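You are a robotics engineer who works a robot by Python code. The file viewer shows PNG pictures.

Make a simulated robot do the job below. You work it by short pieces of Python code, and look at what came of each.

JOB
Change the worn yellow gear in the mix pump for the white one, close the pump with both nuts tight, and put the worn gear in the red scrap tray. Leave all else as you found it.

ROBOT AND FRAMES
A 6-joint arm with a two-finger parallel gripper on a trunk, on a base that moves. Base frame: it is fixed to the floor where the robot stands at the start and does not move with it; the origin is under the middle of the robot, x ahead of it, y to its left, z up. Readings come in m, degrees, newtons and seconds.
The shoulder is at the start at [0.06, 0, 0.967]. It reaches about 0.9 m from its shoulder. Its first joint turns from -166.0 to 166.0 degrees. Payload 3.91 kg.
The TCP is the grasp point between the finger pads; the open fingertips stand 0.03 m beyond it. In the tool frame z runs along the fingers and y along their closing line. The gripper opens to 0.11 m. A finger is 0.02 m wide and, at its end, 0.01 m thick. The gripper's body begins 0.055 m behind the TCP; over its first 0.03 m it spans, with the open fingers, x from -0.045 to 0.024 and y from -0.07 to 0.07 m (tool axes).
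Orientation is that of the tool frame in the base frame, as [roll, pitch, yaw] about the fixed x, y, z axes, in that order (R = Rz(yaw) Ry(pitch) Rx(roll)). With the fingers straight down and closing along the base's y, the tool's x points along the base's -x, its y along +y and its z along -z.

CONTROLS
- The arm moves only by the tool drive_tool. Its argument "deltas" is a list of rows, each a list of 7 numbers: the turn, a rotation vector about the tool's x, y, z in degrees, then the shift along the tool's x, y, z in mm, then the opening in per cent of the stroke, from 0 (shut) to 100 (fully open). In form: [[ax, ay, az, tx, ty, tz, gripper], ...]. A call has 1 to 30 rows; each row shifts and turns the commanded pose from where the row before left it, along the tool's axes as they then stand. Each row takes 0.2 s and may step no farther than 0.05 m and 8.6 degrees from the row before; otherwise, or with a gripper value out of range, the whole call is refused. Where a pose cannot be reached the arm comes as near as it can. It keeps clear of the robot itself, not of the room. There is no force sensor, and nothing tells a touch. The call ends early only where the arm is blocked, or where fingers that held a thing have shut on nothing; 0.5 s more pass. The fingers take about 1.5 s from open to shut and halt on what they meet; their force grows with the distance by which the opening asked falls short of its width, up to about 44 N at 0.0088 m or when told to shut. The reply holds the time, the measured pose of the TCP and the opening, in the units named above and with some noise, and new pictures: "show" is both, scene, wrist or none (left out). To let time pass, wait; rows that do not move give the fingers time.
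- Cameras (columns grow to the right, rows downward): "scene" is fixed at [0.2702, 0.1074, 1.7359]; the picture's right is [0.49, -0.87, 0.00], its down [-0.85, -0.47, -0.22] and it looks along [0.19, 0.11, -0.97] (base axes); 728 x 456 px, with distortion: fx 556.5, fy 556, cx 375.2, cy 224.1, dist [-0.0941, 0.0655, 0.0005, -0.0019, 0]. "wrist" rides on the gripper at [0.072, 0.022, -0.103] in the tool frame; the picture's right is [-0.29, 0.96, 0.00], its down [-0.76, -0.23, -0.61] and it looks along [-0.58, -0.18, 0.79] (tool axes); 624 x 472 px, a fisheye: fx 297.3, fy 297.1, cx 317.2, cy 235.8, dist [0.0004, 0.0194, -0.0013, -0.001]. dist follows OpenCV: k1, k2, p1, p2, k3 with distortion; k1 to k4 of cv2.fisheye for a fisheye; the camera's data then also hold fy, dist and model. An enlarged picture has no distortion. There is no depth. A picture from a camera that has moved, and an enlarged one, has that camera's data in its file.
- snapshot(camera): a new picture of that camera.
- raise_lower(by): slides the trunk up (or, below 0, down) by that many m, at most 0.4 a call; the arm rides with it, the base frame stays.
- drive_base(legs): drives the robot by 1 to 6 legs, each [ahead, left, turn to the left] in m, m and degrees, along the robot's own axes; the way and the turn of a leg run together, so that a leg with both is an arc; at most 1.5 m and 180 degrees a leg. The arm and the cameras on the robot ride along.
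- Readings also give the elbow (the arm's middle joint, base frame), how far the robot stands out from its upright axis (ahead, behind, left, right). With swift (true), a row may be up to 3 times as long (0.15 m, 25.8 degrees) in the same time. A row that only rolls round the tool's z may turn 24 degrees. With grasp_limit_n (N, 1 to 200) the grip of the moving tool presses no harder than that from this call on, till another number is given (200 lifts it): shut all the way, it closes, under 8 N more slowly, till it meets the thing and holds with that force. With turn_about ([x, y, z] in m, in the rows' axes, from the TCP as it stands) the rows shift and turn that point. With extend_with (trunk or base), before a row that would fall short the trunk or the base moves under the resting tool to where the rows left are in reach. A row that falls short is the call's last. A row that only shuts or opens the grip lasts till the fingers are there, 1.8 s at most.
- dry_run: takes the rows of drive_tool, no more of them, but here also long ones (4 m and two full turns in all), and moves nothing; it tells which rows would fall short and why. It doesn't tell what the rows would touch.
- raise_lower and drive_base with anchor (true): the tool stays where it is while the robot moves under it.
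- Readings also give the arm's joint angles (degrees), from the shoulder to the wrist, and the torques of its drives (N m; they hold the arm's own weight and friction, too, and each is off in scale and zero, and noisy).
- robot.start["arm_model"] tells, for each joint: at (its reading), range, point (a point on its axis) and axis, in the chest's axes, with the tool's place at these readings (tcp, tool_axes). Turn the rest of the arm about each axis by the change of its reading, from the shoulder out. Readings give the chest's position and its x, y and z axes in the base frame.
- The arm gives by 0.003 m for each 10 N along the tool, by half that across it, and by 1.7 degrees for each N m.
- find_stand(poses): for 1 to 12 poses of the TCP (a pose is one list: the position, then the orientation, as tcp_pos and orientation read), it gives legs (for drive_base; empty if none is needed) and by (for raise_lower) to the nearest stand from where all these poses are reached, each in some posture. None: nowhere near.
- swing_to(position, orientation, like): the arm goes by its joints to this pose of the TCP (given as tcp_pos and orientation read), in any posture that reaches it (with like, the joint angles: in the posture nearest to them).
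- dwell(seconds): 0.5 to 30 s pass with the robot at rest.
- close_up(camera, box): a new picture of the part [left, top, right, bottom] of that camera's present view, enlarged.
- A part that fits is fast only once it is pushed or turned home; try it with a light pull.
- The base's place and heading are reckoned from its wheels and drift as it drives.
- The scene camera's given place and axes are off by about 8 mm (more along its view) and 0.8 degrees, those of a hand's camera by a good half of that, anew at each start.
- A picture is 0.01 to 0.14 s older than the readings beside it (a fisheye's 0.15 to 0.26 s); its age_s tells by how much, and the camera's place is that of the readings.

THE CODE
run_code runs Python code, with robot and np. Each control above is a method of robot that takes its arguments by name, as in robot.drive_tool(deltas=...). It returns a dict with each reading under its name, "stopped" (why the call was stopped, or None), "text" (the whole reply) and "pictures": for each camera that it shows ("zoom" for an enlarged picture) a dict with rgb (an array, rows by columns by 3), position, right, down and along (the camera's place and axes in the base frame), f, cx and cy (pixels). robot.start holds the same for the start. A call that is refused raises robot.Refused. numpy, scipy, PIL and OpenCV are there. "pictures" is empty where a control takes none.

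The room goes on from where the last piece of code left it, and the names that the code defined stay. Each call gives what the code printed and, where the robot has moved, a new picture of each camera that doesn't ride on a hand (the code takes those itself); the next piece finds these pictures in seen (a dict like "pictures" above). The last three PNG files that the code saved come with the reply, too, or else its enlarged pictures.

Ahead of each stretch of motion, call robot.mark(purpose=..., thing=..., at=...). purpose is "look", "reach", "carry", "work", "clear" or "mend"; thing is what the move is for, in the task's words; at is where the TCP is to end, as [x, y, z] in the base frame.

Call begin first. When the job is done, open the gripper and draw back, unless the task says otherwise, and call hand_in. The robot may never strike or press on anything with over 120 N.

Request:
begin()

```text
The code runs in /workdir/runs/start0.
time: 0.0
tcp_pos: [0.3528, -0.1841, 1.0435]
orientation: [180.0, 0.0, 179.9]
grip_width: 0.1098
joint angles: [32.2, 7.6, 0.0, 91.4, 0.0, 81.0, -32.2]
joint torques: [-0.09, -8.03, -0.04, -7.18, -0.07, 0.07, 0.01]
elbow: [0.0751, -0.0113, 1.3329]
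trunk travel left (down, up): [-0.407, 0.183]
robot x, y, heading: [-0.0024, 0.0022, -0.1]
stands out: [0.406, 0.296, 0.296, 0.296]
chest position: [0.0001, 0.0001, 0.9672]
chest axes: [[1.0, 0.0, -0.0002], [0.0, 1.0, -0.0001], [0.0002, 0.0001, 1.0]]
at 0 s; pictures: scene
```

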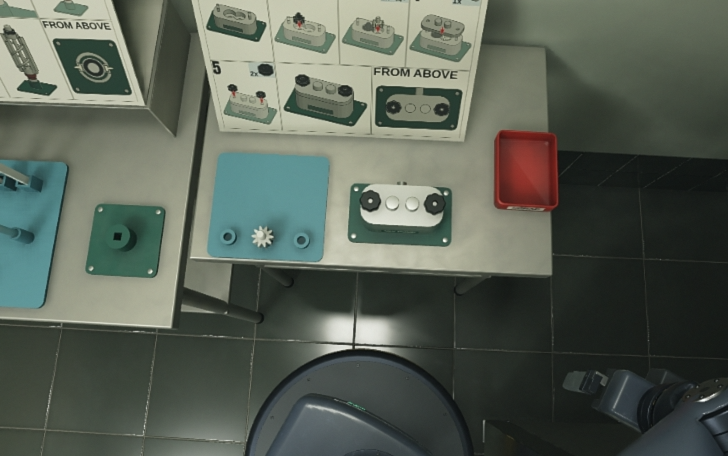

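```python
print({k:v for k,v in robot.start.items() if k!='pictures'})
p=robot.start['pictures']['scene']
print({k:v for k,v in p.items() if k!='rgb'})
from PIL import Image
a=robot.close_up(camera='scene',box=[190,0,500,150])
b=robot.close_up(camera='scene',box=[335,165,465,255])
c=robot.close_up(camera='scene',box=[195,145,345,275])
print({k:v for k,v in c['pictures']['zoom'].items() if k!='rgb'}, c['pictures']['zoom']['rgb'].shape)
```

```text
{'stopped': None, 'text': 'time: 0.0\ntcp_pos: [0.3528, -0.1841, 1.0435]\norientation: [180.0, 0.0, 179.9]\ngrip_width: 0.1098\njoint angles: [32.2, 7.6, 0.0, 91.4, 0.0, 81.0, -32.2]\njoint torques: [-0.09, -8.03, -0.04, -7.18, -0.07, 0.07, 0.01]\nelbow: [0.0751, -0.0113, 1.3329]\ntrunk travel left (down, up): [-0.407, 0.183]\nrobot x, y, heading: [-0.0024, 0.0022, -0.1]\nstands out: [0.406, 0.296, 0.296, 0.296]\nchest position: [0.0001, 0.0001, 0.9672]\nchest axes: [[1.0, 0.0, -0.0002], [0.0, 1.0, -0.0001], [0.0002, 0.0001, 1.0]]', 'time': 0.0, 'tcp_pos': [0.3528, -0.1841, 1.0435], 'orientation': [180.0, 0.0, 179.9], 'grip_width': 0.1098, 'joint angles': [32.2, 7.6, 0.0, 91.4, 0.0, 81.0, -32.2], 'joint torques': [-0.09, -8.03, -0.04, -7.18, -0.07, 0.07, 0.01], 'elbow': [0.0751, -0.0113, 1.3329], 'trunk travel left (down, up)': [-0.407, 0.183], 'robot x, y, heading': [-0.0024, 0.0022, -0.1], 'stands out': [0.406, 0.296, 0.296, 0.296], 'chest position': [0.0001, 0.0001, 0.9672], 'chest axes': [[1.0, 0.0, -0.0002], [0.0, 1.0, -0.0001], [0.0002, 0.0001, 1.0]], 'arm_model': {'at': [32.24, 7.61, 0.0, 91.42, -0.01, 80.98, -32.24], 'range': [[-164.0, 164.0], [-84.0, 118.0], [0.0, 0.0], [2.0, 152.0], [-164.0, 164.0], [-115.0, 115.0], [-172.0, 172.0]], 'point': [[0.0598, -0.0001, -0.1655], [0.0598, -0.0001, 0.0002], [0.072, -0.0079, 0.1084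], [0.0753, -0.01, 0.3649], [0.1612, -0.0642, 0.3185], [0.352, -0.1845, 0.2826], [0.3521, -0.1845, 0.2126]], 'axis': [[0.0002, 0.0001, -1.0], [0.5335, 0.8458, 0.0002], [0.0, 0.0, 0.0], [0.5335, 0.8458, 0.0002], [0.8354, -0.5269, -0.1568], [0.5335, 0.8458, 0.0001], [0.0001, 0.0001, -1.0]], 'slides': [False, False, False, False, False, False, False], 'tcp': [0.3521, -0.1845, 0.0776], 'tool_axes': [[-1.0, 0.0001, -0.0001], [0.0001, 1.0, 0.0001], [0.0001, 0.0001, -1.0]]}}
{'position': array([0.2702, 0.1074, 1.7359]), 'right': array([ 0.4869, -0.8735,  0.    ]), 'down': array([-0.8516, -0.4746, -0.2226]), 'along': array([ 0.1944,  0.1084, -0.9749]), 'f': 556.5, 'cx': 375.2, 'cy': 224.1, 'fy': 556.0, 'dist': array([-0.0941,  0.0655,  0.0005, -0.0019,  0.    ]), 'model': 'radial', 'age_s': 0.038}
{'position': array([0.2702, 0.1074, 1.7359]), 'right': array([ 0.4869, -0.8735,  0.    ]), 'down': array([-0.8516, -0.4746, -0.2226]), 'along': array([ 0.1944,  0.1084, -0.9749]), 'f': 1920.5, 'cx': 729.9, 'cy': 276.1, 'age_s': 0.038} (453, 728, 3)
at 0 s; pictures: 002_zoom.png, 003_zoom.png, 004_zoom.png
```

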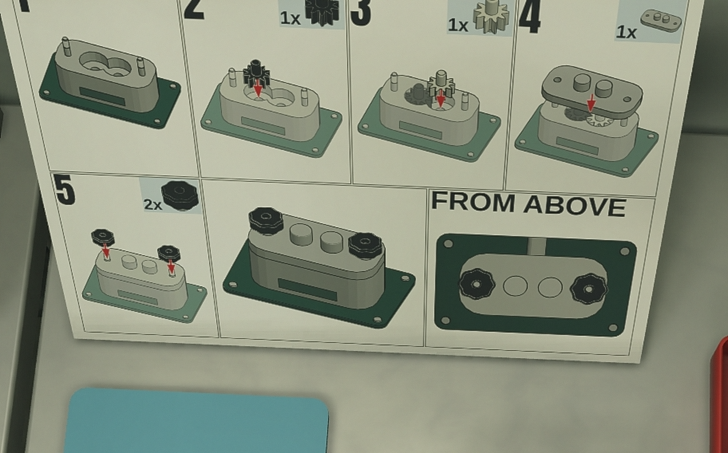

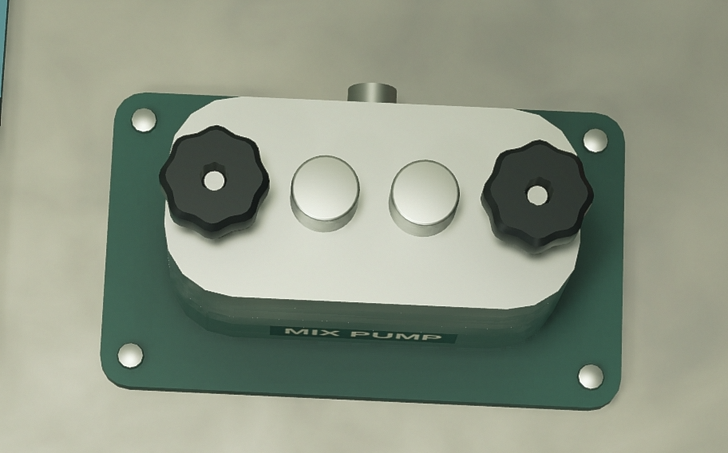

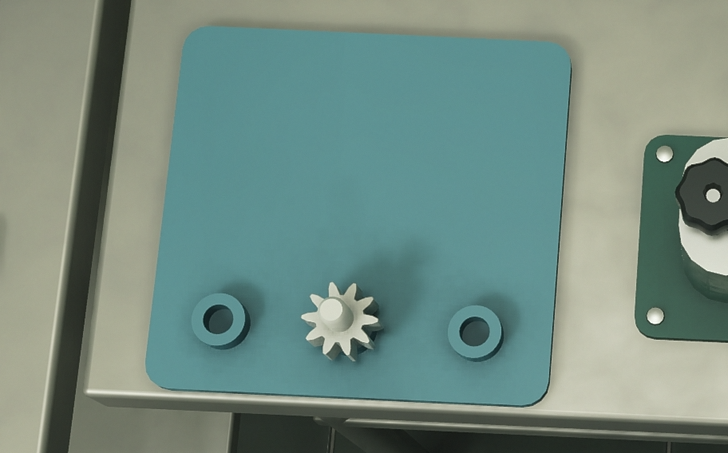

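```python
import cv2
w=robot.snapshot(camera='wrist')
print({k:v for k,v in w['pictures']['wrist'].items() if k!='rgb'})
Image.fromarray(w['pictures']['wrist']['rgb']).save('w0.png')
a=robot.close_up(camera='scene',box=[195,0,345,70])
Image.fromarray(a['pictures']['zoom']['rgb']).save('m0.png')
a=robot.close_up(camera='scene',box=[335,0,485,70])
Image.fromarray(a['pictures']['zoom']['rgb']).save('m1.png')
```

```text
{'position': array([ 0.28  , -0.1629,  1.1459]), 'right': array([0.2903, 0.957 , 0.    ]), 'down': array([ 0.7603, -0.2307,  0.6072]), 'along': array([ 0.581 , -0.1763, -0.7946]), 'f': 297.3, 'cx': 317.2, 'cy': 235.8, 'fy': 297.1, 'dist': array([ 0.0004,  0.0194, -0.0013, -0.001 ]), 'model': 'fisheye', 'age_s': 0.187}
at 0 s; pictures: w0.png, m0.png, m1.png
```

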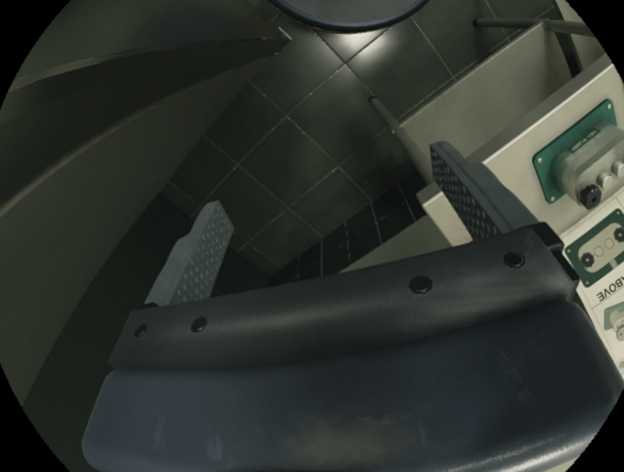

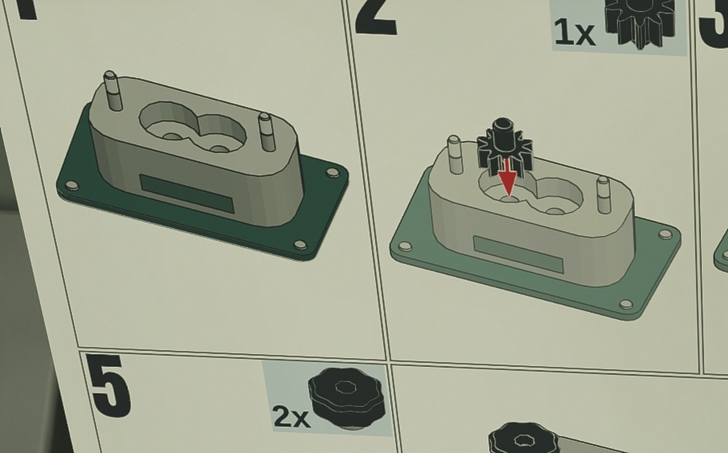

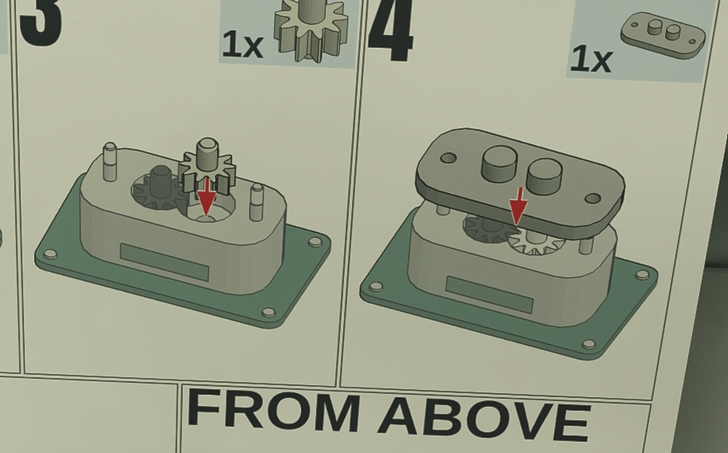

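```python
from scipy.spatial.transform import Rotation as Rot
from PIL import ImageDraw
def ray(p,u,v):
    if 'dist' in p and p.get('model') is not None:
        K=np.array([[p['f'],0,p['cx']],[0,p.get('fy',p['f']),p['cy']],[0,0,1.]])
        pt=np.array([[[u,v]]],float)
        if p['model']=='fisheye': q=cv2.fisheye.undistortPoints(pt,K,np.array(p['dist'],float))[0,0]
        else: q=cv2.undistortPoints(pt,K,np.array(p['dist'],float))[0,0]
    else:
        q=[(u-p['cx'])/p['f'],(v-p['cy'])/p.get('fy',p['f'])]
    d=np.array(p['right'])*q[0]+np.array(p['down'])*q[1]+np.array(p['along'])
    return np.array(p['position'],float),d/np.linalg.norm(d)
def proj(p,X):
    X=np.atleast_2d(X)-p['position']
    c=np.stack([X@p['right'],X@p['down'],X@p['along']],1)
    K=np.array([[p['f'],0,p['cx']],[0,p.get('fy',p['f']),p['cy']],[0,0,1.]])
    if p.get('model')=='fisheye': r=cv2.fisheye.projectPoints(c[None],np.zeros(3),np.zeros(3),K,np.array(p['dist'],float))[0][0]
    elif p.get('model'): r=cv2.projectPoints(c,np.zeros(3),np.zeros(3),K,np.array(p['dist'],float))[0][:,0]
    else: r=np.stack([c[:,0]/c[:,2]*K[0,0]+K[0,2],c[:,1]/c[:,2]*K[1,1]+K[1,2]],1)
    return r
def onz(p,u,v,z):
    o,d=ray(p,u,v); return o+d*(z-o[2])/d[2]
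def tri(*obs):
    A=np.zeros((3,3));b=np.zeros(3);rs=[]
    for p,u,v in obs:
        o,d=ray(p,u,v);M=np.eye(3)-np.outer(d,d);A+=M;b+=M@o;rs.append((o,M))
    X=np.linalg.solve(A,b)
    return X,[round(float(np.linalg.norm(M@(X-o))),4) for o,M in rs]
def zoom(cam,box,name=None):
    z=robot.close_up(camera=cam,box=[int(round(x)) for x in box])['pictures']['zoom']
    if name: Image.fromarray(z['rgb']).save(name)
    return z
np.set_printoptions(precision=4,suppress=True)
S_pump=b['pictures']['zoom']; S_mat=c['pictures']['zoom']
W0=zoom('wrist',[504,95,624,215],'w1.png')
S_tray=zoom('scene',[470,120,590,225],'tray.png')
S_gear=zoom('scene',[212,207,322,267],'gear.png')
```

```text
at 0 s; pictures: w1.png, tray.png, gear.png
```

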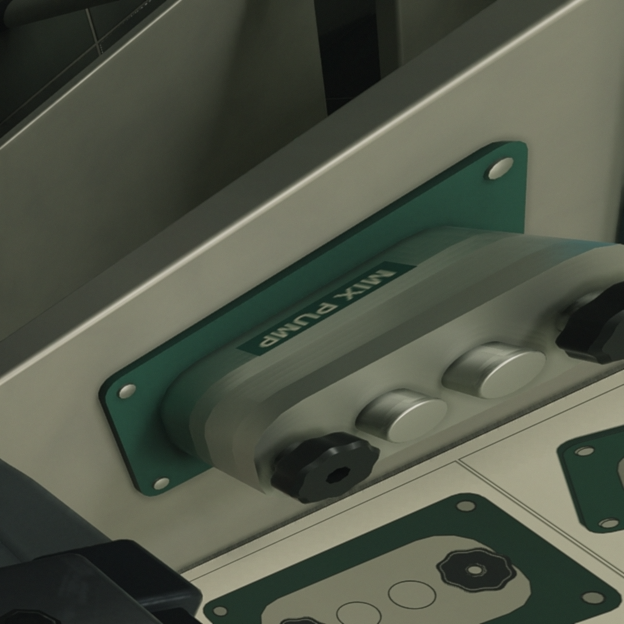

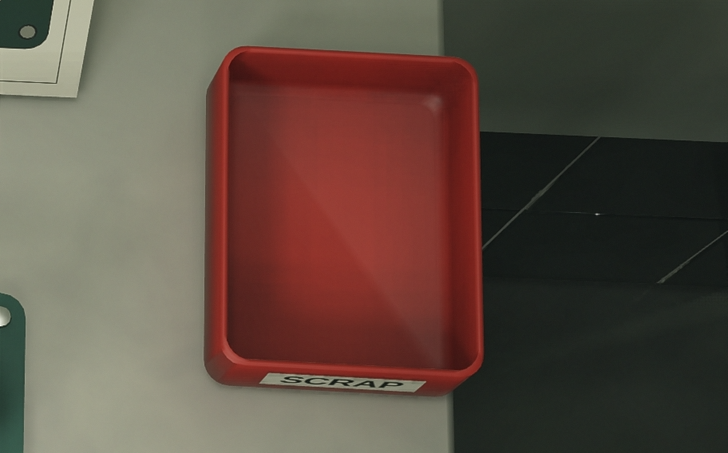

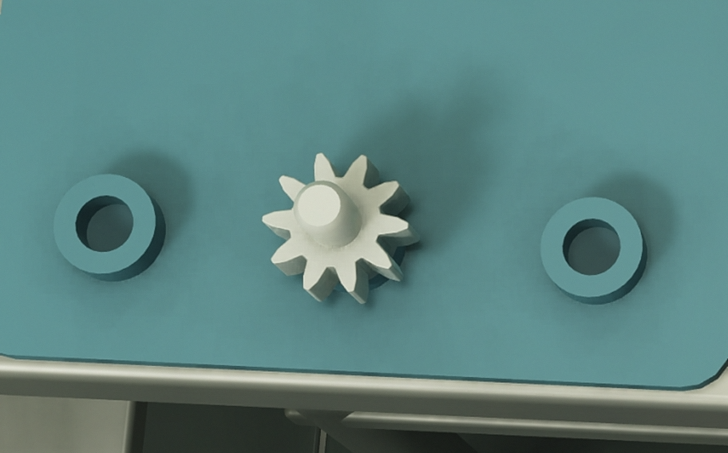

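```python
pairs={'screw near-left':((130,355),(500,168)),'screw near-right':((590,377),(127,391)),'screw far-right':((595,140),(162,484)),
'nutR':((538,195),(337,473)),'bossR':((424,192),(418,420)),'bossL':((325,187),(512,374))}
for k,(s,w_) in pairs.items():
    print(k,tri((S_pump,*s),(W0,*w_)))
```

```text
screw near-left (array([0.4138, 0.2309, 0.8285]), [0.0027, 0.0027])
screw near-right (array([0.4809, 0.0949, 0.8282]), [0.0037, 0.0037])
screw far-right (array([0.5542, 0.1316, 0.8278]), [0.0039, 0.0039])
nutR (array([0.5055, 0.1366, 0.9054]), [0.0037, 0.0037])
bossR (array([0.491 , 0.1681, 0.8984]), [0.0038, 0.0038])
bossL (array([0.4775, 0.1955, 0.8984]), [0.0037, 0.0037])
at 0 s; pictures: none, as the robot has not moved
```

```python
F0a=zoom('wrist',[140,190,260,310],'fa.png')
F0b=zoom('wrist',[410,130,530,250],'fb.png')
def Rof(o): return Rot.from_euler('xyz',o,degrees=True).as_matrix()
R0=Rof(w['orientation']) if 'orientation' in w else Rof(robot.start['orientation'])
print(w.keys())
P0=np.array(robot.start['tcp_pos'])
for F,sg in ((F0a,-1),(F0b,1)):
    print({k:v for k,v in F.items() if k!='rgb'})
    print(proj(F,np.array([P0+R0@np.array([x,sg*0.0549,z]) for z in (0.03,0) for x in (-0.01,0.01)])))
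```

```text
dict_keys(['stopped', 'text', 'taken', 'pictures'])
{'position': array([ 0.28  , -0.1629,  1.1459]), 'right': array([0.2903, 0.957 , 0.    ]), 'down': array([ 0.7603, -0.2307,  0.6072]), 'along': array([ 0.581 , -0.1763, -0.7946]), 'f': 1253.8, 'cx': 868.0, 'cy': 240.7, 'age_s': 0.187}
[[500.6416 241.0534]
 [426.4161 118.0524]
 [439.3336 401.0087]
 [346.1908 269.8344]]
{'position': array([ 0.28  , -0.1629,  1.1459]), 'right': array([0.2903, 0.957 , 0.    ]), 'down': array([ 0.7603, -0.2307,  0.6072]), 'along': array([ 0.581 , -0.1763, -0.7946]), 'f': 1062.9, 'cx': -343.5, 'cy': 521.7, 'age_s': 0.187}
[[ 62.3893 340.4651]
 [ 51.9568 205.8728]
 [140.6762 462.1687]
 [136.1518 311.5584]]
at 0 s; pictures: fa.png, fb.png
```

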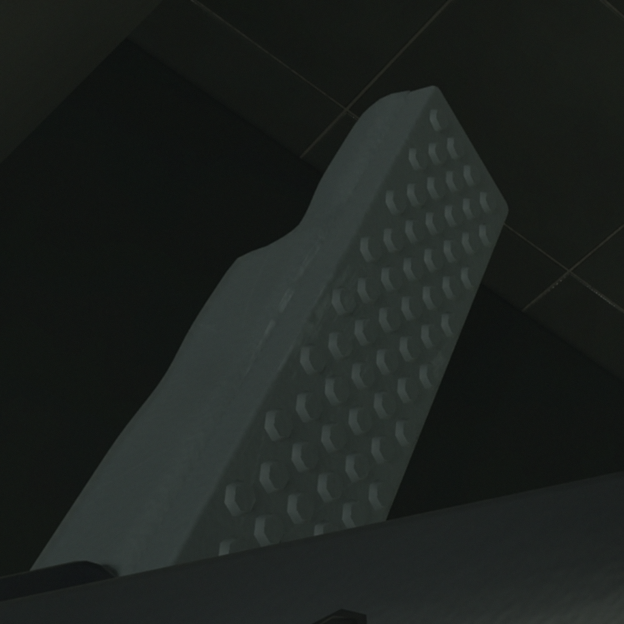

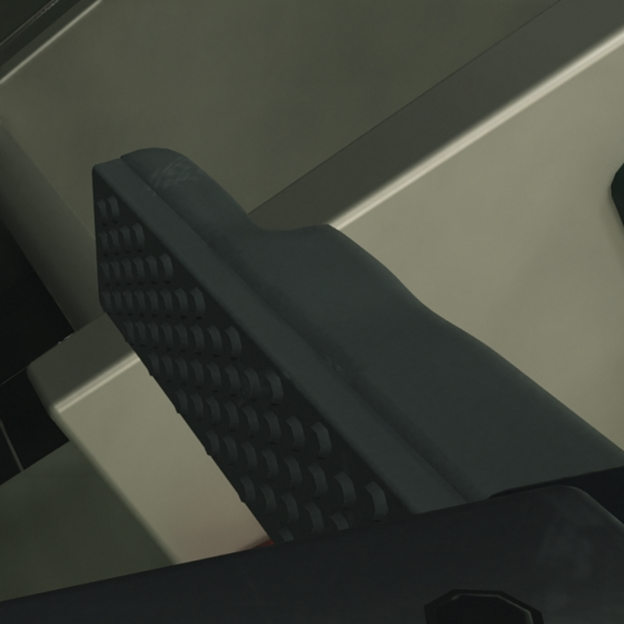

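```python
import time,pickle
RD=np.diag([-1.,1,-1])
def Rpsi(psi): return Rot.from_euler('z',psi,degrees=True).as_matrix()@RD
class St: pass
st=St(); st.p=np.array([0.3522,-0.1845,1.0437]); st.psi=0.; st.g=100.; st.last=robot.start
def rows_from(samples):
    p,psi=st.p.copy(),st.psi; rows=[]
    for q,ps,g in samples:
        R=Rpsi(psi); t=R.T@(np.array(q)-p)*1000
        rows.append([0,0,float(-(ps-psi)),*map(float,t),float(np.clip(g,0,100))]); p=np.array(q);psi=ps
    return rows
def report(r):
    o=r['orientation']; R=Rof(o); e=Rot.from_matrix(R@Rpsi(st.psi).T).as_rotvec(degrees=True)
    print('t',r['time'],'tcp',r['tcp_pos'],'err mm',np.round((np.array(r['tcp_pos'])-st.p)*1000,1),'rot err',np.round(e,2),'w',r['grip_width'],'j',r['joint angles'],'tq',r['joint torques'],'STOP '+str(r['stopped']) if r['stopped'] else '')
def run(samples,show='none',quiet=False,**kw):
    r=None
    for i in range(0,len(samples),30):
        ch=samples[i:i+30]
        r=robot.drive_tool(deltas=rows_from(ch),show=show if i+30>=len(samples) else 'none',**kw)
        st.p,st.psi,st.g=np.array(ch[-1][0],float),ch[-1][1],ch[-1][2]; st.last=r
        if not quiet or r['stopped']: report(r)
        if r['stopped']: print(r['text']); raise RuntimeError('stopped')
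    return r
def ease(n,ramp=2.):
    k=np.arange(n)+0.5; v=np.minimum(1,np.minimum(k+0.25,n-k+0.25)/ramp); s=np.cumsum(v); return s/s[-1]
def line(p=None,psi=None,g=None,step=0.035,astep=8.4,frm=None,gnow=False):
    p0,s0,g0=frm if frm else (st.p,st.psi,st.g); p0=np.array(p0,float)
    p=p0 if p is None else np.array(p,float); psi=s0 if psi is None else psi; g=g0 if g is None else g
    L=np.linalg.norm(p-p0); A=abs(psi-s0); n=1
    while True:
        s=ease(n); m=np.diff(np.r_[0,s]).max()
        if m*L<=step+1e-9 and m*A<=astep+1e-9: break
        n+=1
    return [(p0+(p-p0)*x,s0+(psi-s0)*x,g if gnow else g0+(g-g0)*x) for x in s]
views=[]
def wview(name=None):
    p=robot.snapshot(camera='wrist')['pictures']['wrist']
    p['cmd']=(st.p.copy(),st.psi); p['read']=(st.last['tcp_pos'],st.last['orientation'],st.last['grip_width'])
    views.append(p)
    if name: Image.fromarray(p['rgb']).save(name)
    return p
s1=line([0.465,0.10,1.03],-55,80)
s2=line([0.497,0.132,1.0],-100,65,frm=s1[-1])
s3=line([0.505,0.137,0.968],-148,52,frm=s2[-1])
print(len(s1),len(s2),len(s3))
print(robot.dry_run(deltas=rows_from(s1+s2+s3))['text'])
robot.mark(purpose='reach',thing='right nut of the mix pump',at=[0.505,0.137,0.93])
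r=run(s1)
V1=wview('v1.png')
print({k:v for k,v in V1.items() if k!='rgb'})
```

```text
11 7 8
every row is in reach
t 2.8 tcp [0.4649, 0.1012, 1.031] err mm [-0.1  1.2  1. ] rot err [-0.08 -0.06  0.3 ] w 0.0883 j [-14.0, 18.9, 0.0, 80.5, -0.1, 80.5, 68.7] tq [0.4, -12.14, -0.22, -7.17, 0.04, -0.04, -0.04] 
{'position': array([0.4402, 0.171 , 1.1321]), 'right': array([ 0.949 ,  0.3155, -0.0013]), 'down': array([ 0.2511, -0.7528,  0.6084]), 'along': array([ 0.191 , -0.5777, -0.7936]), 'f': 297.3, 'cx': 317.2, 'cy': 235.8, 'fy': 297.1, 'dist': array([ 0.0004,  0.0194, -0.0013, -0.001 ]), 'model': 'fisheye', 'age_s': 0.207, 'cmd': (array([0.465, 0.1  , 1.03 ]), np.float64(-55.0)), 'read': ([0.4649, 0.1012, 1.031], [-180.0, 0.1, 125.3], 0.0883)}
at 3 s; pictures: scene, v1.png
```

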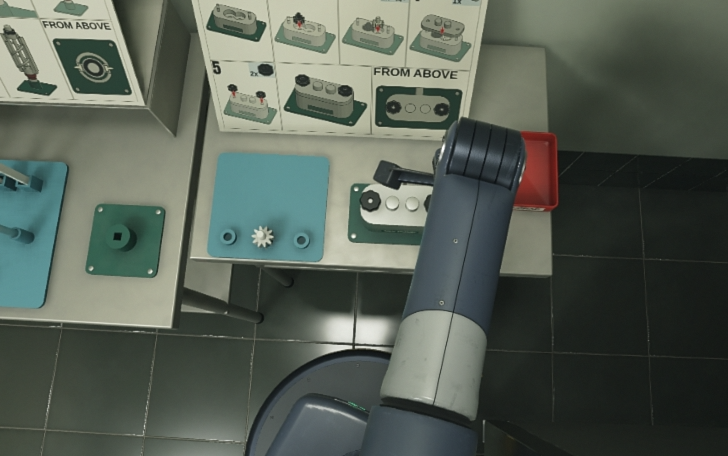

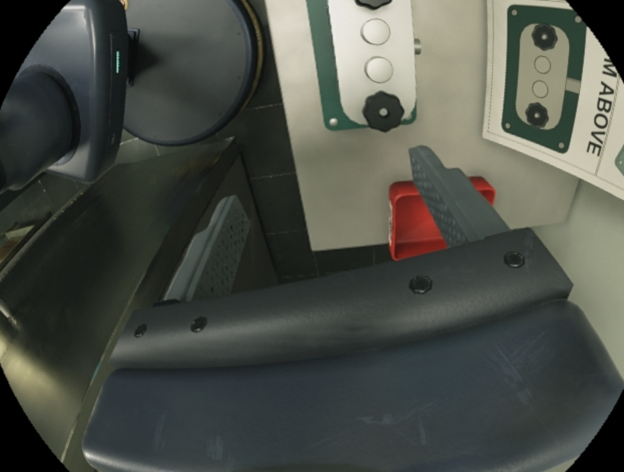

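```python
def wz(box,name=None):
    z=zoom('wrist',box,name); z['cmd']=(st.p.copy(),st.psi); z['read']=(st.last['tcp_pos'],st.last['orientation'],st.last['grip_width']); z['j']=st.last['joint angles']; return z
Z1=wz([300,0,450,150],'z1.png')
print({k:v for k,v in Z1.items() if k!='rgb'})
F1a=wz([180,180,280,280],'fa.png')
F1b=wz([390,130,490,230],'fb.png')
print(robot.snapshot(camera='wrist')['text'])
```

```text
{'position': array([0.4402, 0.171 , 1.1321]), 'right': array([ 0.949 ,  0.3155, -0.0013]), 'down': array([ 0.2511, -0.7528,  0.6084]), 'along': array([ 0.191 , -0.5777, -0.7936]), 'f': 779.4, 'cx': 99.6, 'cy': 855.7, 'age_s': 0.207, 'cmd': (array([0.465, 0.1  , 1.03 ]), np.float64(-55.0)), 'read': ([0.4649, 0.1012, 1.031], [-180.0, 0.1, 125.3], 0.0883), 'j': [-14.0, 18.9, 0.0, 80.5, -0.1, 80.5, 68.7]}
taken
at 3 s; pictures: z1.png, fa.png, fb.png
```

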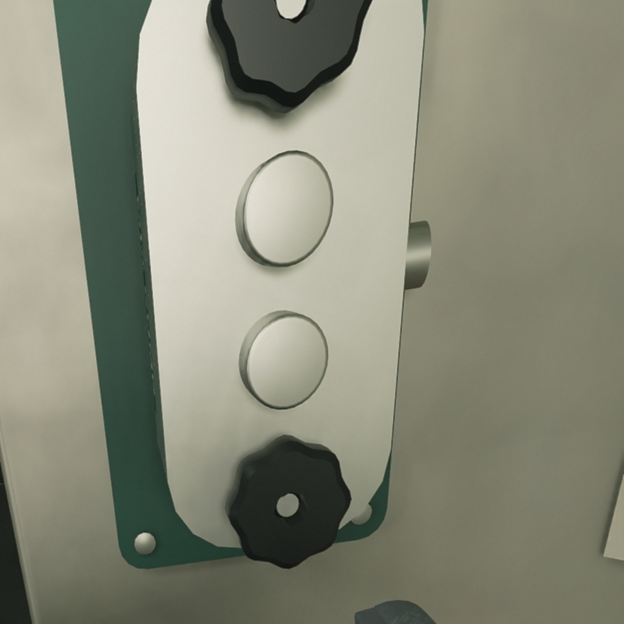

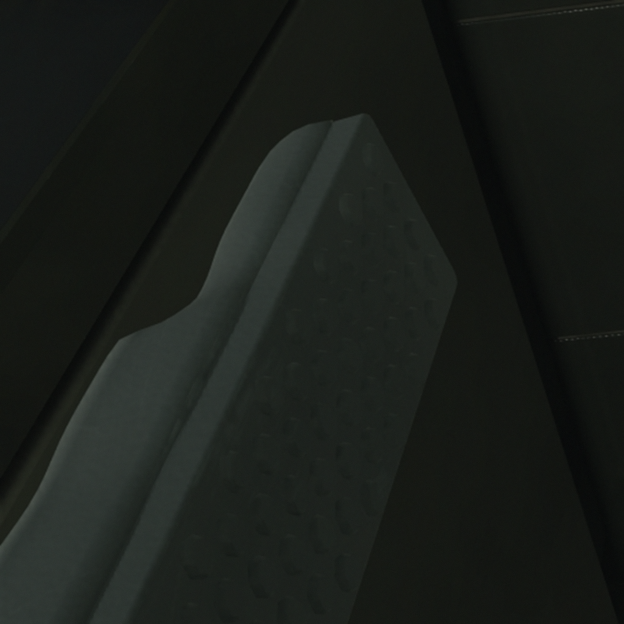

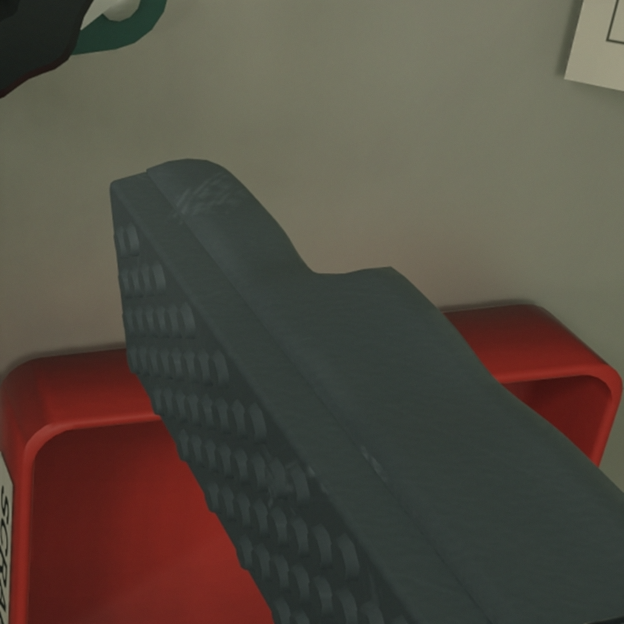

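```python
r=run(s2)
V2=wview('v2.png')
def boxaround(p,X,m=15,sq=True):
    uv=proj(p,np.array(X)); l,t=uv.min(0)-m; r_,b_=uv.max(0)+m
    if sq:
        s=max(r_-l,b_-t); cx,cy=(l+r_)/2,(t+b_)/2; l,r_,t,b_=cx-s/2,cx+s/2,cy-s/2,cy+s/2
    H,W=p['rgb'].shape[:2]
    if l<0: r_-=l;l=0
    if t<0: b_-=t;t=0
    if r_>W: l-=r_-W;r_=W
    if b_>H: t-=b_-H;b_=H
    return [max(l,0),max(t,0),r_,b_]
Z2=wz(boxaround(V2,[[0.4809,0.0949,0.828],[0.5542,0.1316,0.828],[0.5055,0.1366,0.905],[0.4775,0.1955,0.898]],25),'z2.png')
Z2b=wz(boxaround(V2,[[0.4138,0.2309,0.828],[0.462,0.226,0.905],[0.491,0.168,0.898]],30),'z2b.png')
```

```text
t 5.3 tcp [0.4967, 0.1331, 1.0003] err mm [-0.3  1.1  0.3] rot err [-0.21 -0.06 -0.1 ] w 0.0724 j [-16.9, 26.1, 0.0, 76.2, -0.2, 77.7, 117.0] tq [0.11, -14.03, 0.02, -6.86, -0.08, -0.08, -0.02]
at 5 s; pictures: scene, v2.png, z2.png, z2b.png
```

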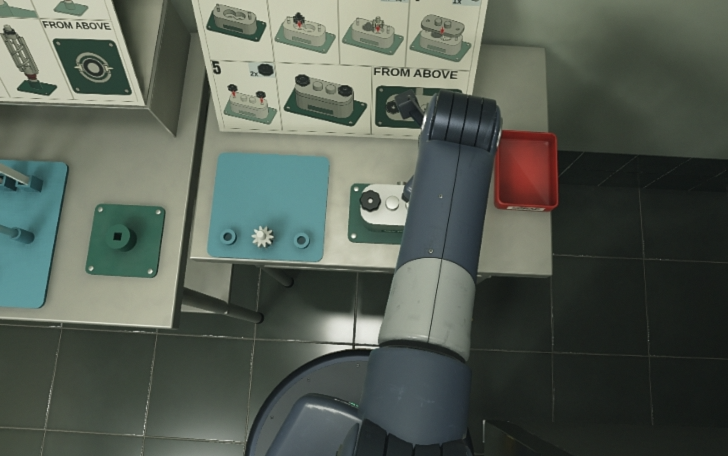

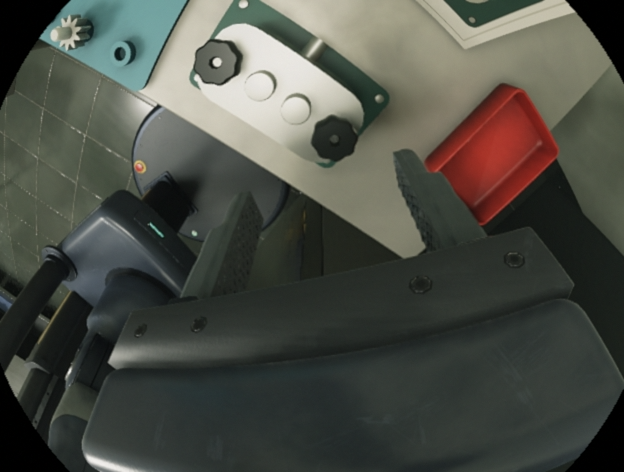

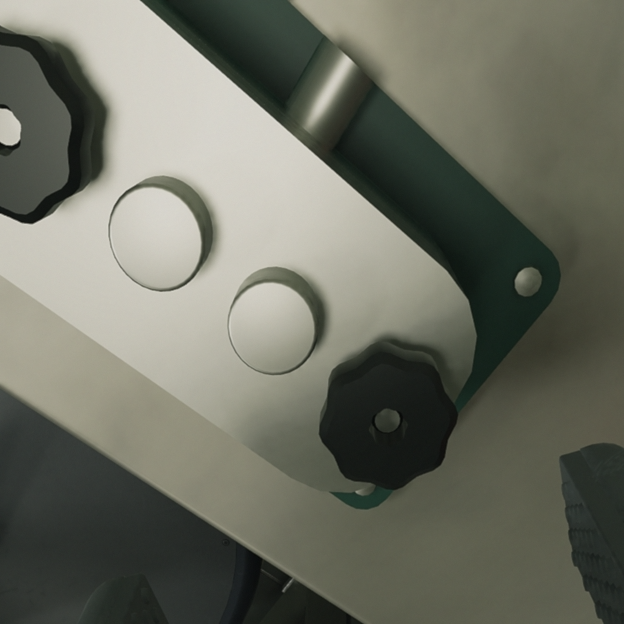

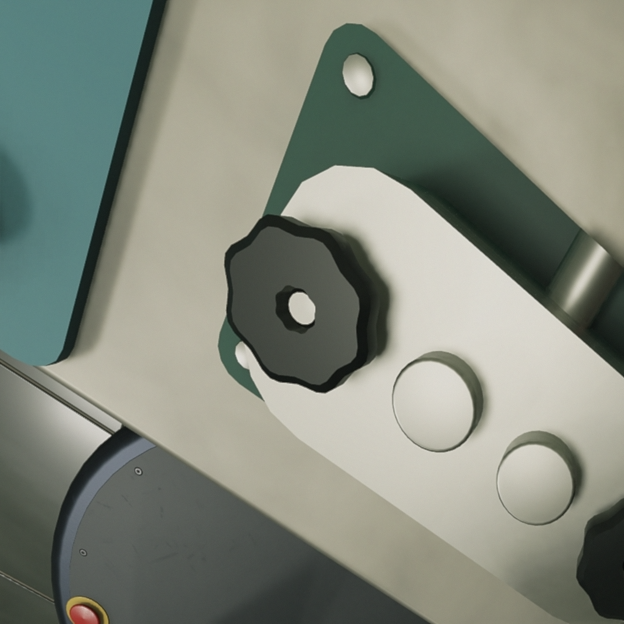

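```python
Z2g=wz([40,0,150,110],'z2g.png')
F2a=wz([190,170,290,270]); F2b=wz([370,130,470,230])
r=run(s3)
V3=wview('v3.png')
Z3=wz(boxaround(V3,[[0.4809,0.0949,0.828],[0.5542,0.1316,0.828],[0.5055,0.1366,0.905],[0.491,0.168,0.898]],30),'z3.png')
Z3b=wz(boxaround(V3,[[0.487,0.267,0.828],[0.462,0.226,0.905],[0.491,0.168,0.898]],25),'z3b.png')
F3=wz([240,130,410,300])
Image.fromarray(np.hstack([Z2g['rgb'],F3['rgb']])).save('z2g.png')
```

```text
t 7.2 tcp [0.5039, 0.1371, 0.9694] err mm [-1.1  0.1  1.4] rot err [-0.15 -0.33 -0.  ] w 0.0573 j [-17.1, 29.0, 0.0, 77.8, -0.1, 73.1, 165.1] tq [-0.39, -14.79, 0.04, -6.72, -0.09, -0.03, 0.01]
at 7 s; pictures: scene, z3.png, z3b.png, z2g.png
```

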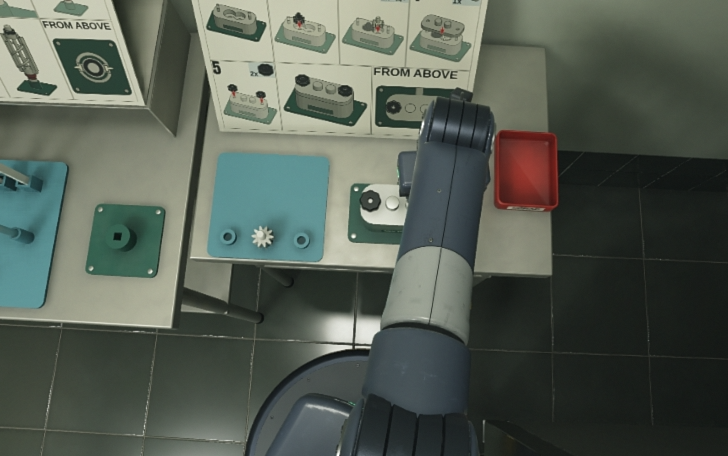

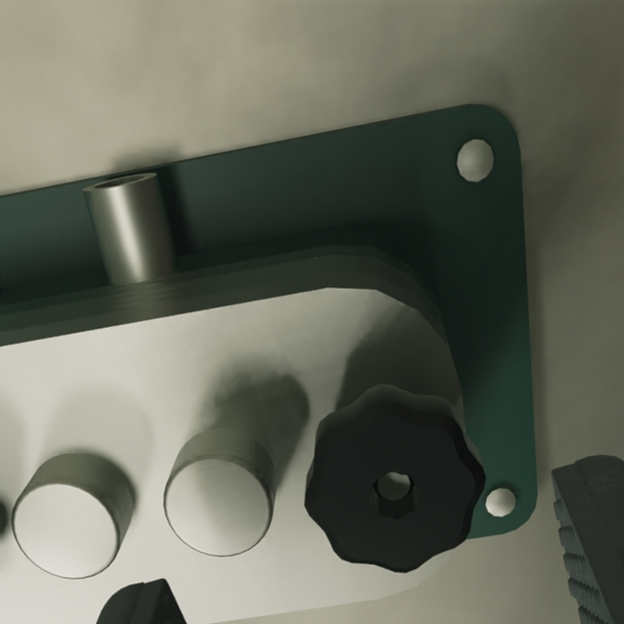

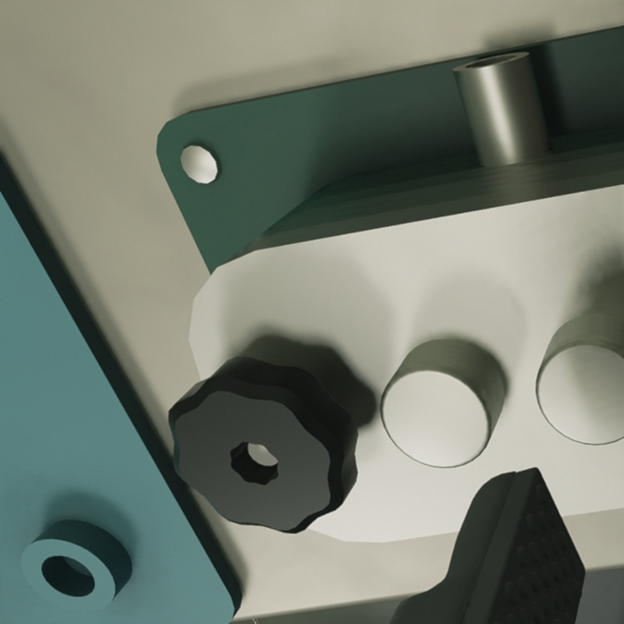

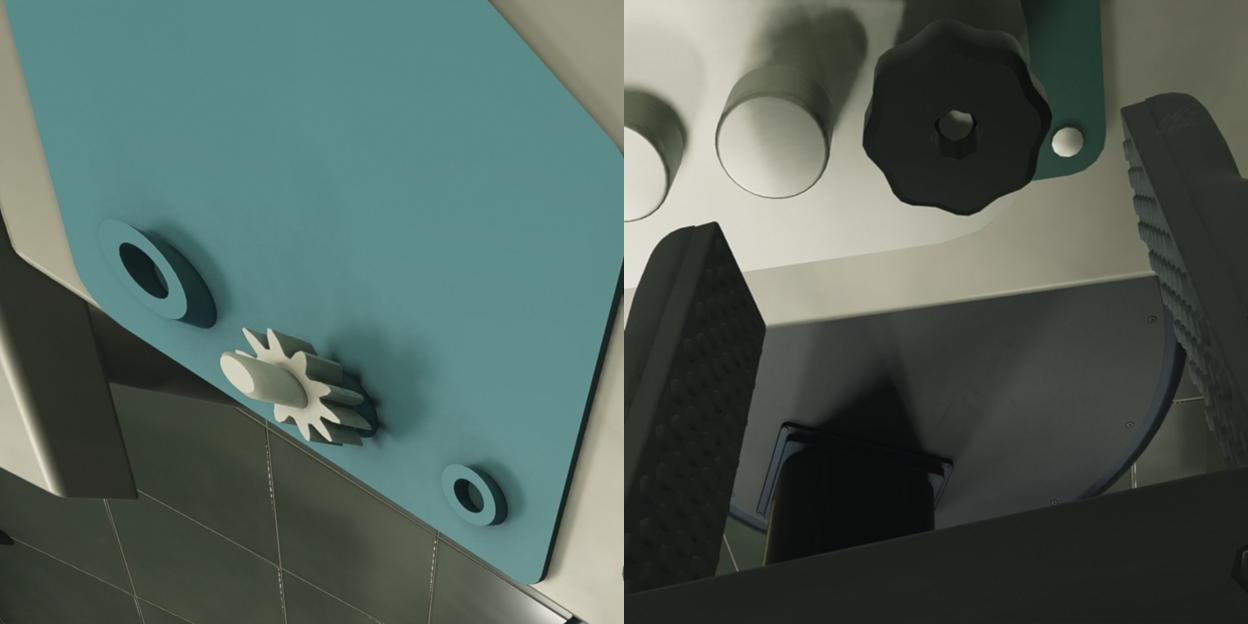

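```python
from scipy.optimize import least_squares
def Rc(p): 
    M=np.stack([p['right'],p['down'],p['along']],1); U,_,Vt=np.linalg.svd(M); return U@Vt
for V in (V1,V2,V3):
    R=Rof(V['read'][1]); print(R.T@(V['position']-V['read'][0]), Rpsi(V['cmd'][1]).T@(V['position']-V['cmd'][0]), (R.T@Rc(V)).T.ravel())
RM=RD.T@Rc(W0)   # nominal mount rotation (start pose: yaw 180 by arm model)
TM=RD.T@(W0['position']-np.array([0.3522,-0.1844,1.0448])); print('TM',TM,RM.T)
TM=np.array([0.072,0.022,-0.103])
def toolpose(p):
    R=Rc(p)@RM.T; return p['position']-R@TM,R
for V in (W0,V1,V2,V3):
    t,R=toolpose(V); print(t,Rot.from_matrix(R).as_euler('xyz',degrees=True),V.get('read'),V.get('cmd'))
OBS=[]
def add(p,**k):
    for n,uv in k.items(): OBS.append((p,n,uv))
add(W0,NL=(500,168),NR=(127,391),FR=(162,484),nutR=(337,473),bossR=(418,420),bossL=(512,374))
add(Z1,bossL=(288,209),bossR=(288,360),NR=(145,543))
add(Z2,bossL=(155,236),bossR=(272,327),FR=(528,282))
add(Z2b,FL=(358,75),bossL=(433,405),bossR=(535,484),nutL=(295,309))
add(Z3,FR=(475,160),NR=(500,502),bossL=(65,530),bossR=(218,507),nutR=(395,496))
add(Z3b,FL=(199,164),bossL=(436,418),nutL=(255,462),ringR=(68,576))
add(Z2g,ringL=(143,270),ringR=(468,495),gtop=(238,375))
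add(S_pump,FL=(144,120),FR=(595,140),NL=(130,355),NR=(590,377),bossL=(325,187),bossR=(425,192),nutR=(538,192),nutL=(214,178))
add(S_gear,ringL=(104,224),ringR=(592,246),gtop=(319,206))
FOBS=[(F0a,-1,1,.1098,(437,86)),(F0a,-1,-1,.1098,(509,212)),(F0b,1,1,.1098,(93,166)),(F0b,1,-1,.1098,(100,304)),
(F1a,-1,1,.0883,(367,113)),(F1a,-1,-1,.0883,(458,281)),(F1b,1,1,.0883,(110,184)),(F1b,1,-1,.0883,(129,362)),
(F3,-1,1,.0573,(92,222)),(F3,-1,-1,.0573,(142,326)),(F3,1,1,.0573,(496,108))]
CAL=dict(w=np.zeros(6),s=np.zeros(6))
def isS(p): return abs(p['position'][2]-1.7359)<0.02
def corr(p,c=None,extra=None):
    if c is None: c=CAL['s' if isS(p) else 'w']
    R=Rc(p); pos=p['position']+R@c[:3]; R=R@Rot.from_rotvec(c[3:]).as_matrix()
    if extra is not None: pos=pos+extra[:3]; R=Rot.from_rotvec(extra[3:]).as_matrix()@R
    q=dict(p); q.update(position=pos,right=R[:,0],down=R[:,1],along=R[:,2]); return q
def vkey(p): return tuple(np.round(np.r_[p['position'],p['right']],4))
def BA(sp=0.0002,sr=0.03,usef=True,verbose=True):
    names=sorted({n for _,n,_ in OBS}); keys=sorted({vkey(p) for p,_,_ in OBS if not isS(p)})
    X0=[tri(*[(corr(p),*uv) for p,m,uv in OBS if m==n])[0] for n in names]
    x0=np.r_[CAL['w'],CAL['s'],0,0,0,np.ravel(X0),np.zeros(6*len(keys))]; N=len(names)
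    def f(x,detail=False):
        cw,cs,fg=x[:6],x[6:12],x[12:15]; X=x[15:15+3*N].reshape(-1,3); E=x[15+3*N:].reshape(-1,6); res=[]
        for p,n,uv in OBS:
            q=corr(p,cs) if isS(p) else corr(p,cw,E[keys.index(vkey(p))])
            res+=list((proj(q,X[names.index(n)])[0]-uv)/1.2)
        if usef:
          for p,sy,sx,wd,uv in FOBS:
            t,R=toolpose(p); res+=list((proj(corr(p,cw),t+R@np.array([sx*(0.01+fg[0]),sy*(wd/2+fg[1]),0.03+fg[2]]))[0]-uv)/2.)
        if detail: return np.array(res).reshape(-1,2)
        res+=list(cw[:3]/0.004)+list(cw[3:]/0.008)+list(cs[:3]/0.008)+list(cs[3:]/0.014)+list(fg/0.0006)
        res+=list((E[:,:3]/sp).ravel())+list((E[:,3:]/np.radians(sr)).ravel())
        return np.array(res)
    s=least_squares(f,x0,x_scale=1e-3); x=s.x
    sd=np.sqrt(np.diag(np.linalg.inv(s.jac.T@s.jac)))
    P={n:x[15+3*i:18+3*i] for i,n in enumerate(names)}
    if verbose:
        print('cost',s.cost,'n',len(s.fun)-len(x)); print('w',x[:3]*1e3,np.degrees(x[3:6]),'sd',sd[:3]*1e3,np.degrees(sd[3:6])); print('s',x[6:9]*1e3,np.degrees(x[9:12]),'fing',x[12:15]*1e3)
        for i,n in enumerate(names): print(n,P[n],np.round(sd[15+3*i:18+3*i]*1e3,2))
        d=f(x,True); print('big',[(i,OBS[i][1] if i<len(OBS) else 'F',np.round(d[i],1)) for i in range(len(d)) if np.abs(d[i]).max()>1.8])
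        print(np.round(x[15+3*N:].reshape(-1,6)*[1e3,1e3,1e3,57.3,57.3,57.3],2))
    return x,P,dict(zip(keys,x[15+3*N:].reshape(-1,6)))
x,P,EX=BA(usef=False)
x,P,EX=BA()
```

```text
[ 0.0711  0.0202 -0.1012] [ 0.0724  0.0204 -0.1021] [-0.2909  0.9568  0.0018 -0.7606 -0.2301 -0.6071 -0.5804 -0.178   0.7946]
[ 0.0703  0.0219 -0.1022] [ 0.0716  0.0214 -0.1023] [-0.2906  0.9568  0.0004 -0.7597 -0.2305 -0.608  -0.5817 -0.177   0.7939]
[ 0.0713  0.0233 -0.1019] [ 0.07    0.0221 -0.1037] [-0.2899  0.9571  0.0026 -0.7593 -0.2283 -0.6094 -0.5827 -0.1787  0.7928]
TM [ 0.0722  0.0215 -0.1011] [[-0.2903  0.9569  0.    ]
 [-0.7603 -0.2307 -0.6072]
 [-0.581  -0.1763  0.7946]]
[ 0.352  -0.1849  1.0429] [180.   0. 180.] None None
[0.4637 0.0993 1.0292] [-179.9031    0.0655  125.2674] ([0.4649, 0.1012, 1.031], [-180.0, 0.1, 125.3], 0.0883) (array([0.465, 0.1  , 1.03 ]), np.float64(-55.0))
[0.4962 0.1313 0.9996] [179.9389   0.251   79.8829] ([0.4967, 0.1331, 1.0003], [179.9, 0.2, 79.9], 0.0724) (array([0.497, 0.132, 1.   ]), np.float64(-100.0))
[0.5036 0.1358 0.9685] [179.8907  -0.0876  32.0258] ([0.5039, 0.1371, 0.9694], [179.7, -0.2, 32.0], 0.0573) (array([0.505, 0.137, 0.968]), np.float64(-148.0))
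cost 96.55071686482968 n 45
w [-0.8672  7.3529  0.1924] [ 0.3947 -0.6057  0.0324] sd [0.4941 2.2897 2.901 ] [0.1592 0.1014 0.1068]
s [ 4.545  11.4476 11.4414] [ 0.4737 -0.0356  0.9022] fing [-0. -0.  0.]
FL [0.4885 0.2599 0.8271] [0.57 0.91 4.04]
FR [0.5524 0.1231 0.832 ] [0.37 0.38 3.99]
NL [0.4157 0.2248 0.8301] [0.67 0.9  4.07]
NR [0.4799 0.0894 0.831 ] [0.37 0.36 3.95]
bossL [0.4777 0.1876 0.9007] [0.42 0.51 3.83]
bossR [0.4908 0.16   0.9014] [0.37 0.41 3.83]
gtop [0.3407 0.348  0.8762] [1.08 1.29 3.93]
nutL [0.4629 0.2182 0.9068] [0.53 0.64 3.82]
nutR [0.5045 0.129  0.9088] [0.39 0.36 3.81]
ringL [0.3148 0.4028 0.8419] [1.28 1.61 4.01]
ringR [0.3678 0.2956 0.839 ] [0.92 1.09 3.99]
big [(7, 'bossR', array([-0.5,  2.2])), (11, 'FR', array([-1.5,  3.8])), (12, 'FL', array([ 2. , -1.7])), (15, 'nutL', array([ 0.3, -2.1])), (16, 'FR', array([-2.4, -2.6])), (24, 'ringR', array([4.2, 3. ])), (26, 'ringR', array([ 1.3, -3.7])), (37, 'ringR', array([-2.1, -2.5]))]
[[-0.01  0.04  0.    0.    0.    0.  ]
 [ 0.02 -0.41  0.04 -0.04  0.   -0.01]
 [ 0.21  0.6   0.1   0.05 -0.02 -0.09]
 [-0.22 -0.23 -0.13 -0.02  0.01  0.1 ]]
cost 110.62229691256995 n 67
w [-2.4412  4.5112  4.0771] [ 0.5172 -0.461  -0.1836] sd [0.248  0.493  0.8653] [0.1361 0.0822 0.0688]
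s [ 4.7211 14.4973 11.2916] [ 0.5075 -0.1492  0.6626] fing [-0.3592  0.699  -0.1243]
FL [0.4869 0.2616 0.8202] [0.4  0.73 1.42]
FR [0.5519 0.124  0.825 ] [0.3  0.3  1.27]
NL [0.4137 0.2258 0.8234] [0.5  0.76 1.3 ]
NR [0.479  0.0897 0.8241] [0.31 0.31 1.17]
bossL [0.4763 0.1885 0.8943] [0.28 0.34 0.9 ]
bossR [0.4896 0.1608 0.895 ] [0.25 0.28 0.92]
gtop [0.3376 0.3495 0.8699] [0.86 1.04 1.26]
nutL [0.4613 0.2193 0.9007] [0.39 0.45 0.99]
nutR [0.5035 0.1296 0.9025] [0.31 0.27 0.96]
ringL [0.3113 0.4046 0.8354] [1.05 1.33 1.41]
ringR [0.3652 0.2969 0.8321] [0.73 0.87 1.31]
big [(11, 'FR', array([-1.3,  3.6])), (12, 'FL', array([ 2.2, -1.9])), (15, 'nutL', array([ 0.3, -2.5])), (16, 'FR', array([-2.7, -2.3])), (21, 'FL', array([0.4, 1.9])), (23, 'nutL', array([1.8, 1.7])), (24, 'ringR', array([4.1, 3. ])), (26, 'ringR', array([ 1.5, -3.8])), (37, 'ringR', array([-2.1, -2.5]))]
[[ 0.06 -0.05 -0.02 -0.01 -0.01 -0.01]
 [ 0.08 -0.07  0.06 -0.01 -0.01 -0.01]
 [ 0.35  0.7   0.08  0.06 -0.03 -0.09]
 [-0.49 -0.58 -0.11 -0.04  0.04  0.11]]
at 7 s; pictures: none, as the robot has not moved
```

```python
LEVEL=[('FL','FR'),('FR','NR'),('NR','NL'),('bossL','bossR'),('nutL','nutR'),('ringL','ringR')]
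TM=np.array([0.0716,0.0217,-0.1025])
def BA(sp=0.0006,sr=0.12,usef=True,verbose=True):
    names=sorted({n for _,n,_ in OBS}); keys=sorted({vkey(p) for p,_,_ in OBS if not isS(p)})
    X0=[tri(*[(corr(p),*uv) for p,m,uv in OBS if m==n])[0] for n in names]
    x0=np.r_[CAL['w'],CAL['s'],0,0,0,np.ravel(X0),np.zeros(6*len(keys))]; N=len(names)
    def f(x,detail=False):
        cw,cs,fg=x[:6],x[6:12],x[12:15]; X=x[15:15+3*N].reshape(-1,3); E=x[15+3*N:].reshape(-1,6); res=[]
        cache={}
        for p,n,uv in OBS:
            if id(p) not in cache: cache[id(p)]=corr(p,cs) if isS(p) else corr(p,cw,E[keys.index(vkey(p))])
            res+=list((proj(cache[id(p)],X[names.index(n)])[0]-uv)/1.0)
        if usef:
          for p,sy,sx,wd,uv in FOBS:
            t,R=toolpose(p); res+=list((proj(corr(p,cw),t+R@np.array([sx*(0.01+fg[0]),sy*(wd/2+fg[1]),0.03+fg[2]]))[0]-uv)/2.)
        if detail: return np.array(res).reshape(-1,2)
        res+=list(cw[:3]/0.004)+list(cw[3:]/0.008)+list(cs[:3]/0.008)+list(cs[3:]/0.014)+list(fg/0.0006)
        res+=[(X[names.index(a_),2]-X[names.index(b_),2])/0.0002 for a_,b_ in LEVEL if a_ in names and b_ in names]
        res+=list((E[:,:3]/sp).ravel())+list((E[:,3:]/np.radians(sr)).ravel())
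        return np.array(res)
    s=least_squares(f,x0,x_scale=1e-3); x=s.x
    sd=np.sqrt(np.diag(np.linalg.inv(s.jac.T@s.jac)))
    P={n:x[15+3*i:18+3*i] for i,n in enumerate(names)}
    if verbose:
        print('cost',s.cost,'n',len(s.fun)-len(x)); print('w',x[:3]*1e3,np.degrees(x[3:6]),'sd',sd[:3]*1e3,np.degrees(sd[3:6])); print('s',x[6:9]*1e3,np.degrees(x[9:12]),'fing',x[12:15]*1e3)
        for i,n in enumerate(names): print(n,P[n],np.round(sd[15+3*i:18+3*i]*1e3,2))
        d=f(x,True); print('big',[(i,OBS[i][1] if i<len(OBS) else 'F',np.round(d[i],1)) for i in range(len(d)) if np.abs(d[i]).max()>1.8])
        print(np.round(x[15+3*N:].reshape(-1,6)*[1e3,1e3,1e3,57.3,57.3,57.3],2))
    return x,P,dict(zip(keys,x[15+3*N:].reshape(-1,6)))
x,P,EX=BA(usef=False)
x,P,EX=BA()
```

```text
cost 50.58958183950812 n 51
w [-2.3806  6.3857  0.4423] [ 0.3197 -0.4331 -0.1604] sd [0.9382 2.4142 2.9033] [0.1459 0.1674 0.2034]
s [ 2.3799 12.5253 11.232 ] [0.4821 0.045  0.9134] fing [ 0.  0. -0.]
FL [0.4874 0.2599 0.8286] [1.18 1.42 4.17]
FR [0.552  0.1238 0.8286] [0.78 0.8  4.17]
NL [0.4145 0.2252 0.8285] [1.13 1.35 4.17]
NR [0.4794 0.0894 0.8286] [0.7  0.73 4.17]
bossL [0.4766 0.1881 0.8993] [0.9  1.02 4.  ]
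bossR [0.4897 0.1606 0.8994] [0.8  0.89 4.  ]
gtop [0.3397 0.349  0.8744] [1.72 2.03 4.11]
nutL [0.4618 0.2186 0.9064] [1.02 1.18 3.97]
nutR [0.5039 0.1295 0.9065] [0.72 0.77 3.97]
ringL [0.3138 0.4041 0.8395] [1.99 2.4  4.18]
ringR [0.3663 0.2951 0.8395] [1.48 1.73 4.17]
big []
[[ 0.01 -0.12 -0.04  0.01  0.07 -0.11]
 [ 0.2  -0.14  0.42 -0.03  0.   -0.1 ]
 [ 0.08  0.38 -0.26  0.02 -0.08 -0.49]
 [-0.24 -0.08 -0.04  0.05  0.09  0.69]]
cost 54.32902605812147 n 73
w [-2.4451  3.8559  3.4581] [ 0.3036 -0.4063 -0.2355] sd [0.3393 0.5236 0.9506] [0.1405 0.1175 0.0759]
s [ 2.5429 13.3777 14.215 ] [0.4677 0.0215 0.8467] fing [-0.3469  0.6563 -0.1063]
FL [0.4871 0.2601 0.8244] [0.58 0.88 1.25]
FR [0.552  0.1239 0.8244] [0.56 0.57 1.24]
NL [0.4143 0.2253 0.8243] [0.61 0.85 1.25]
NR [0.4793 0.0895 0.8243] [0.52 0.56 1.24]
bossL [0.4764 0.1883 0.8952] [0.47 0.57 1.09]
bossR [0.4896 0.1607 0.8953] [0.45 0.53 1.09]
gtop [0.3391 0.3492 0.8704] [0.92 1.21 1.34]
nutL [0.4616 0.2188 0.9023] [0.52 0.65 1.08]
nutR [0.5038 0.1297 0.9024] [0.47 0.51 1.08]
ringL [0.3131 0.4043 0.8354] [1.08 1.52 1.35]
ringR [0.3659 0.2952 0.8354] [0.79 1.02 1.35]
big []
[[ 0.09 -0.22 -0.    0.01  0.06 -0.15]
 [ 0.22 -0.14  0.41 -0.02 -0.   -0.1 ]
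 [ 0.05  0.41 -0.24  0.02 -0.08 -0.49]
 [-0.32 -0.02 -0.08  0.04  0.1   0.69]]
at 7 s; pictures: none, as the robot has not moved
```

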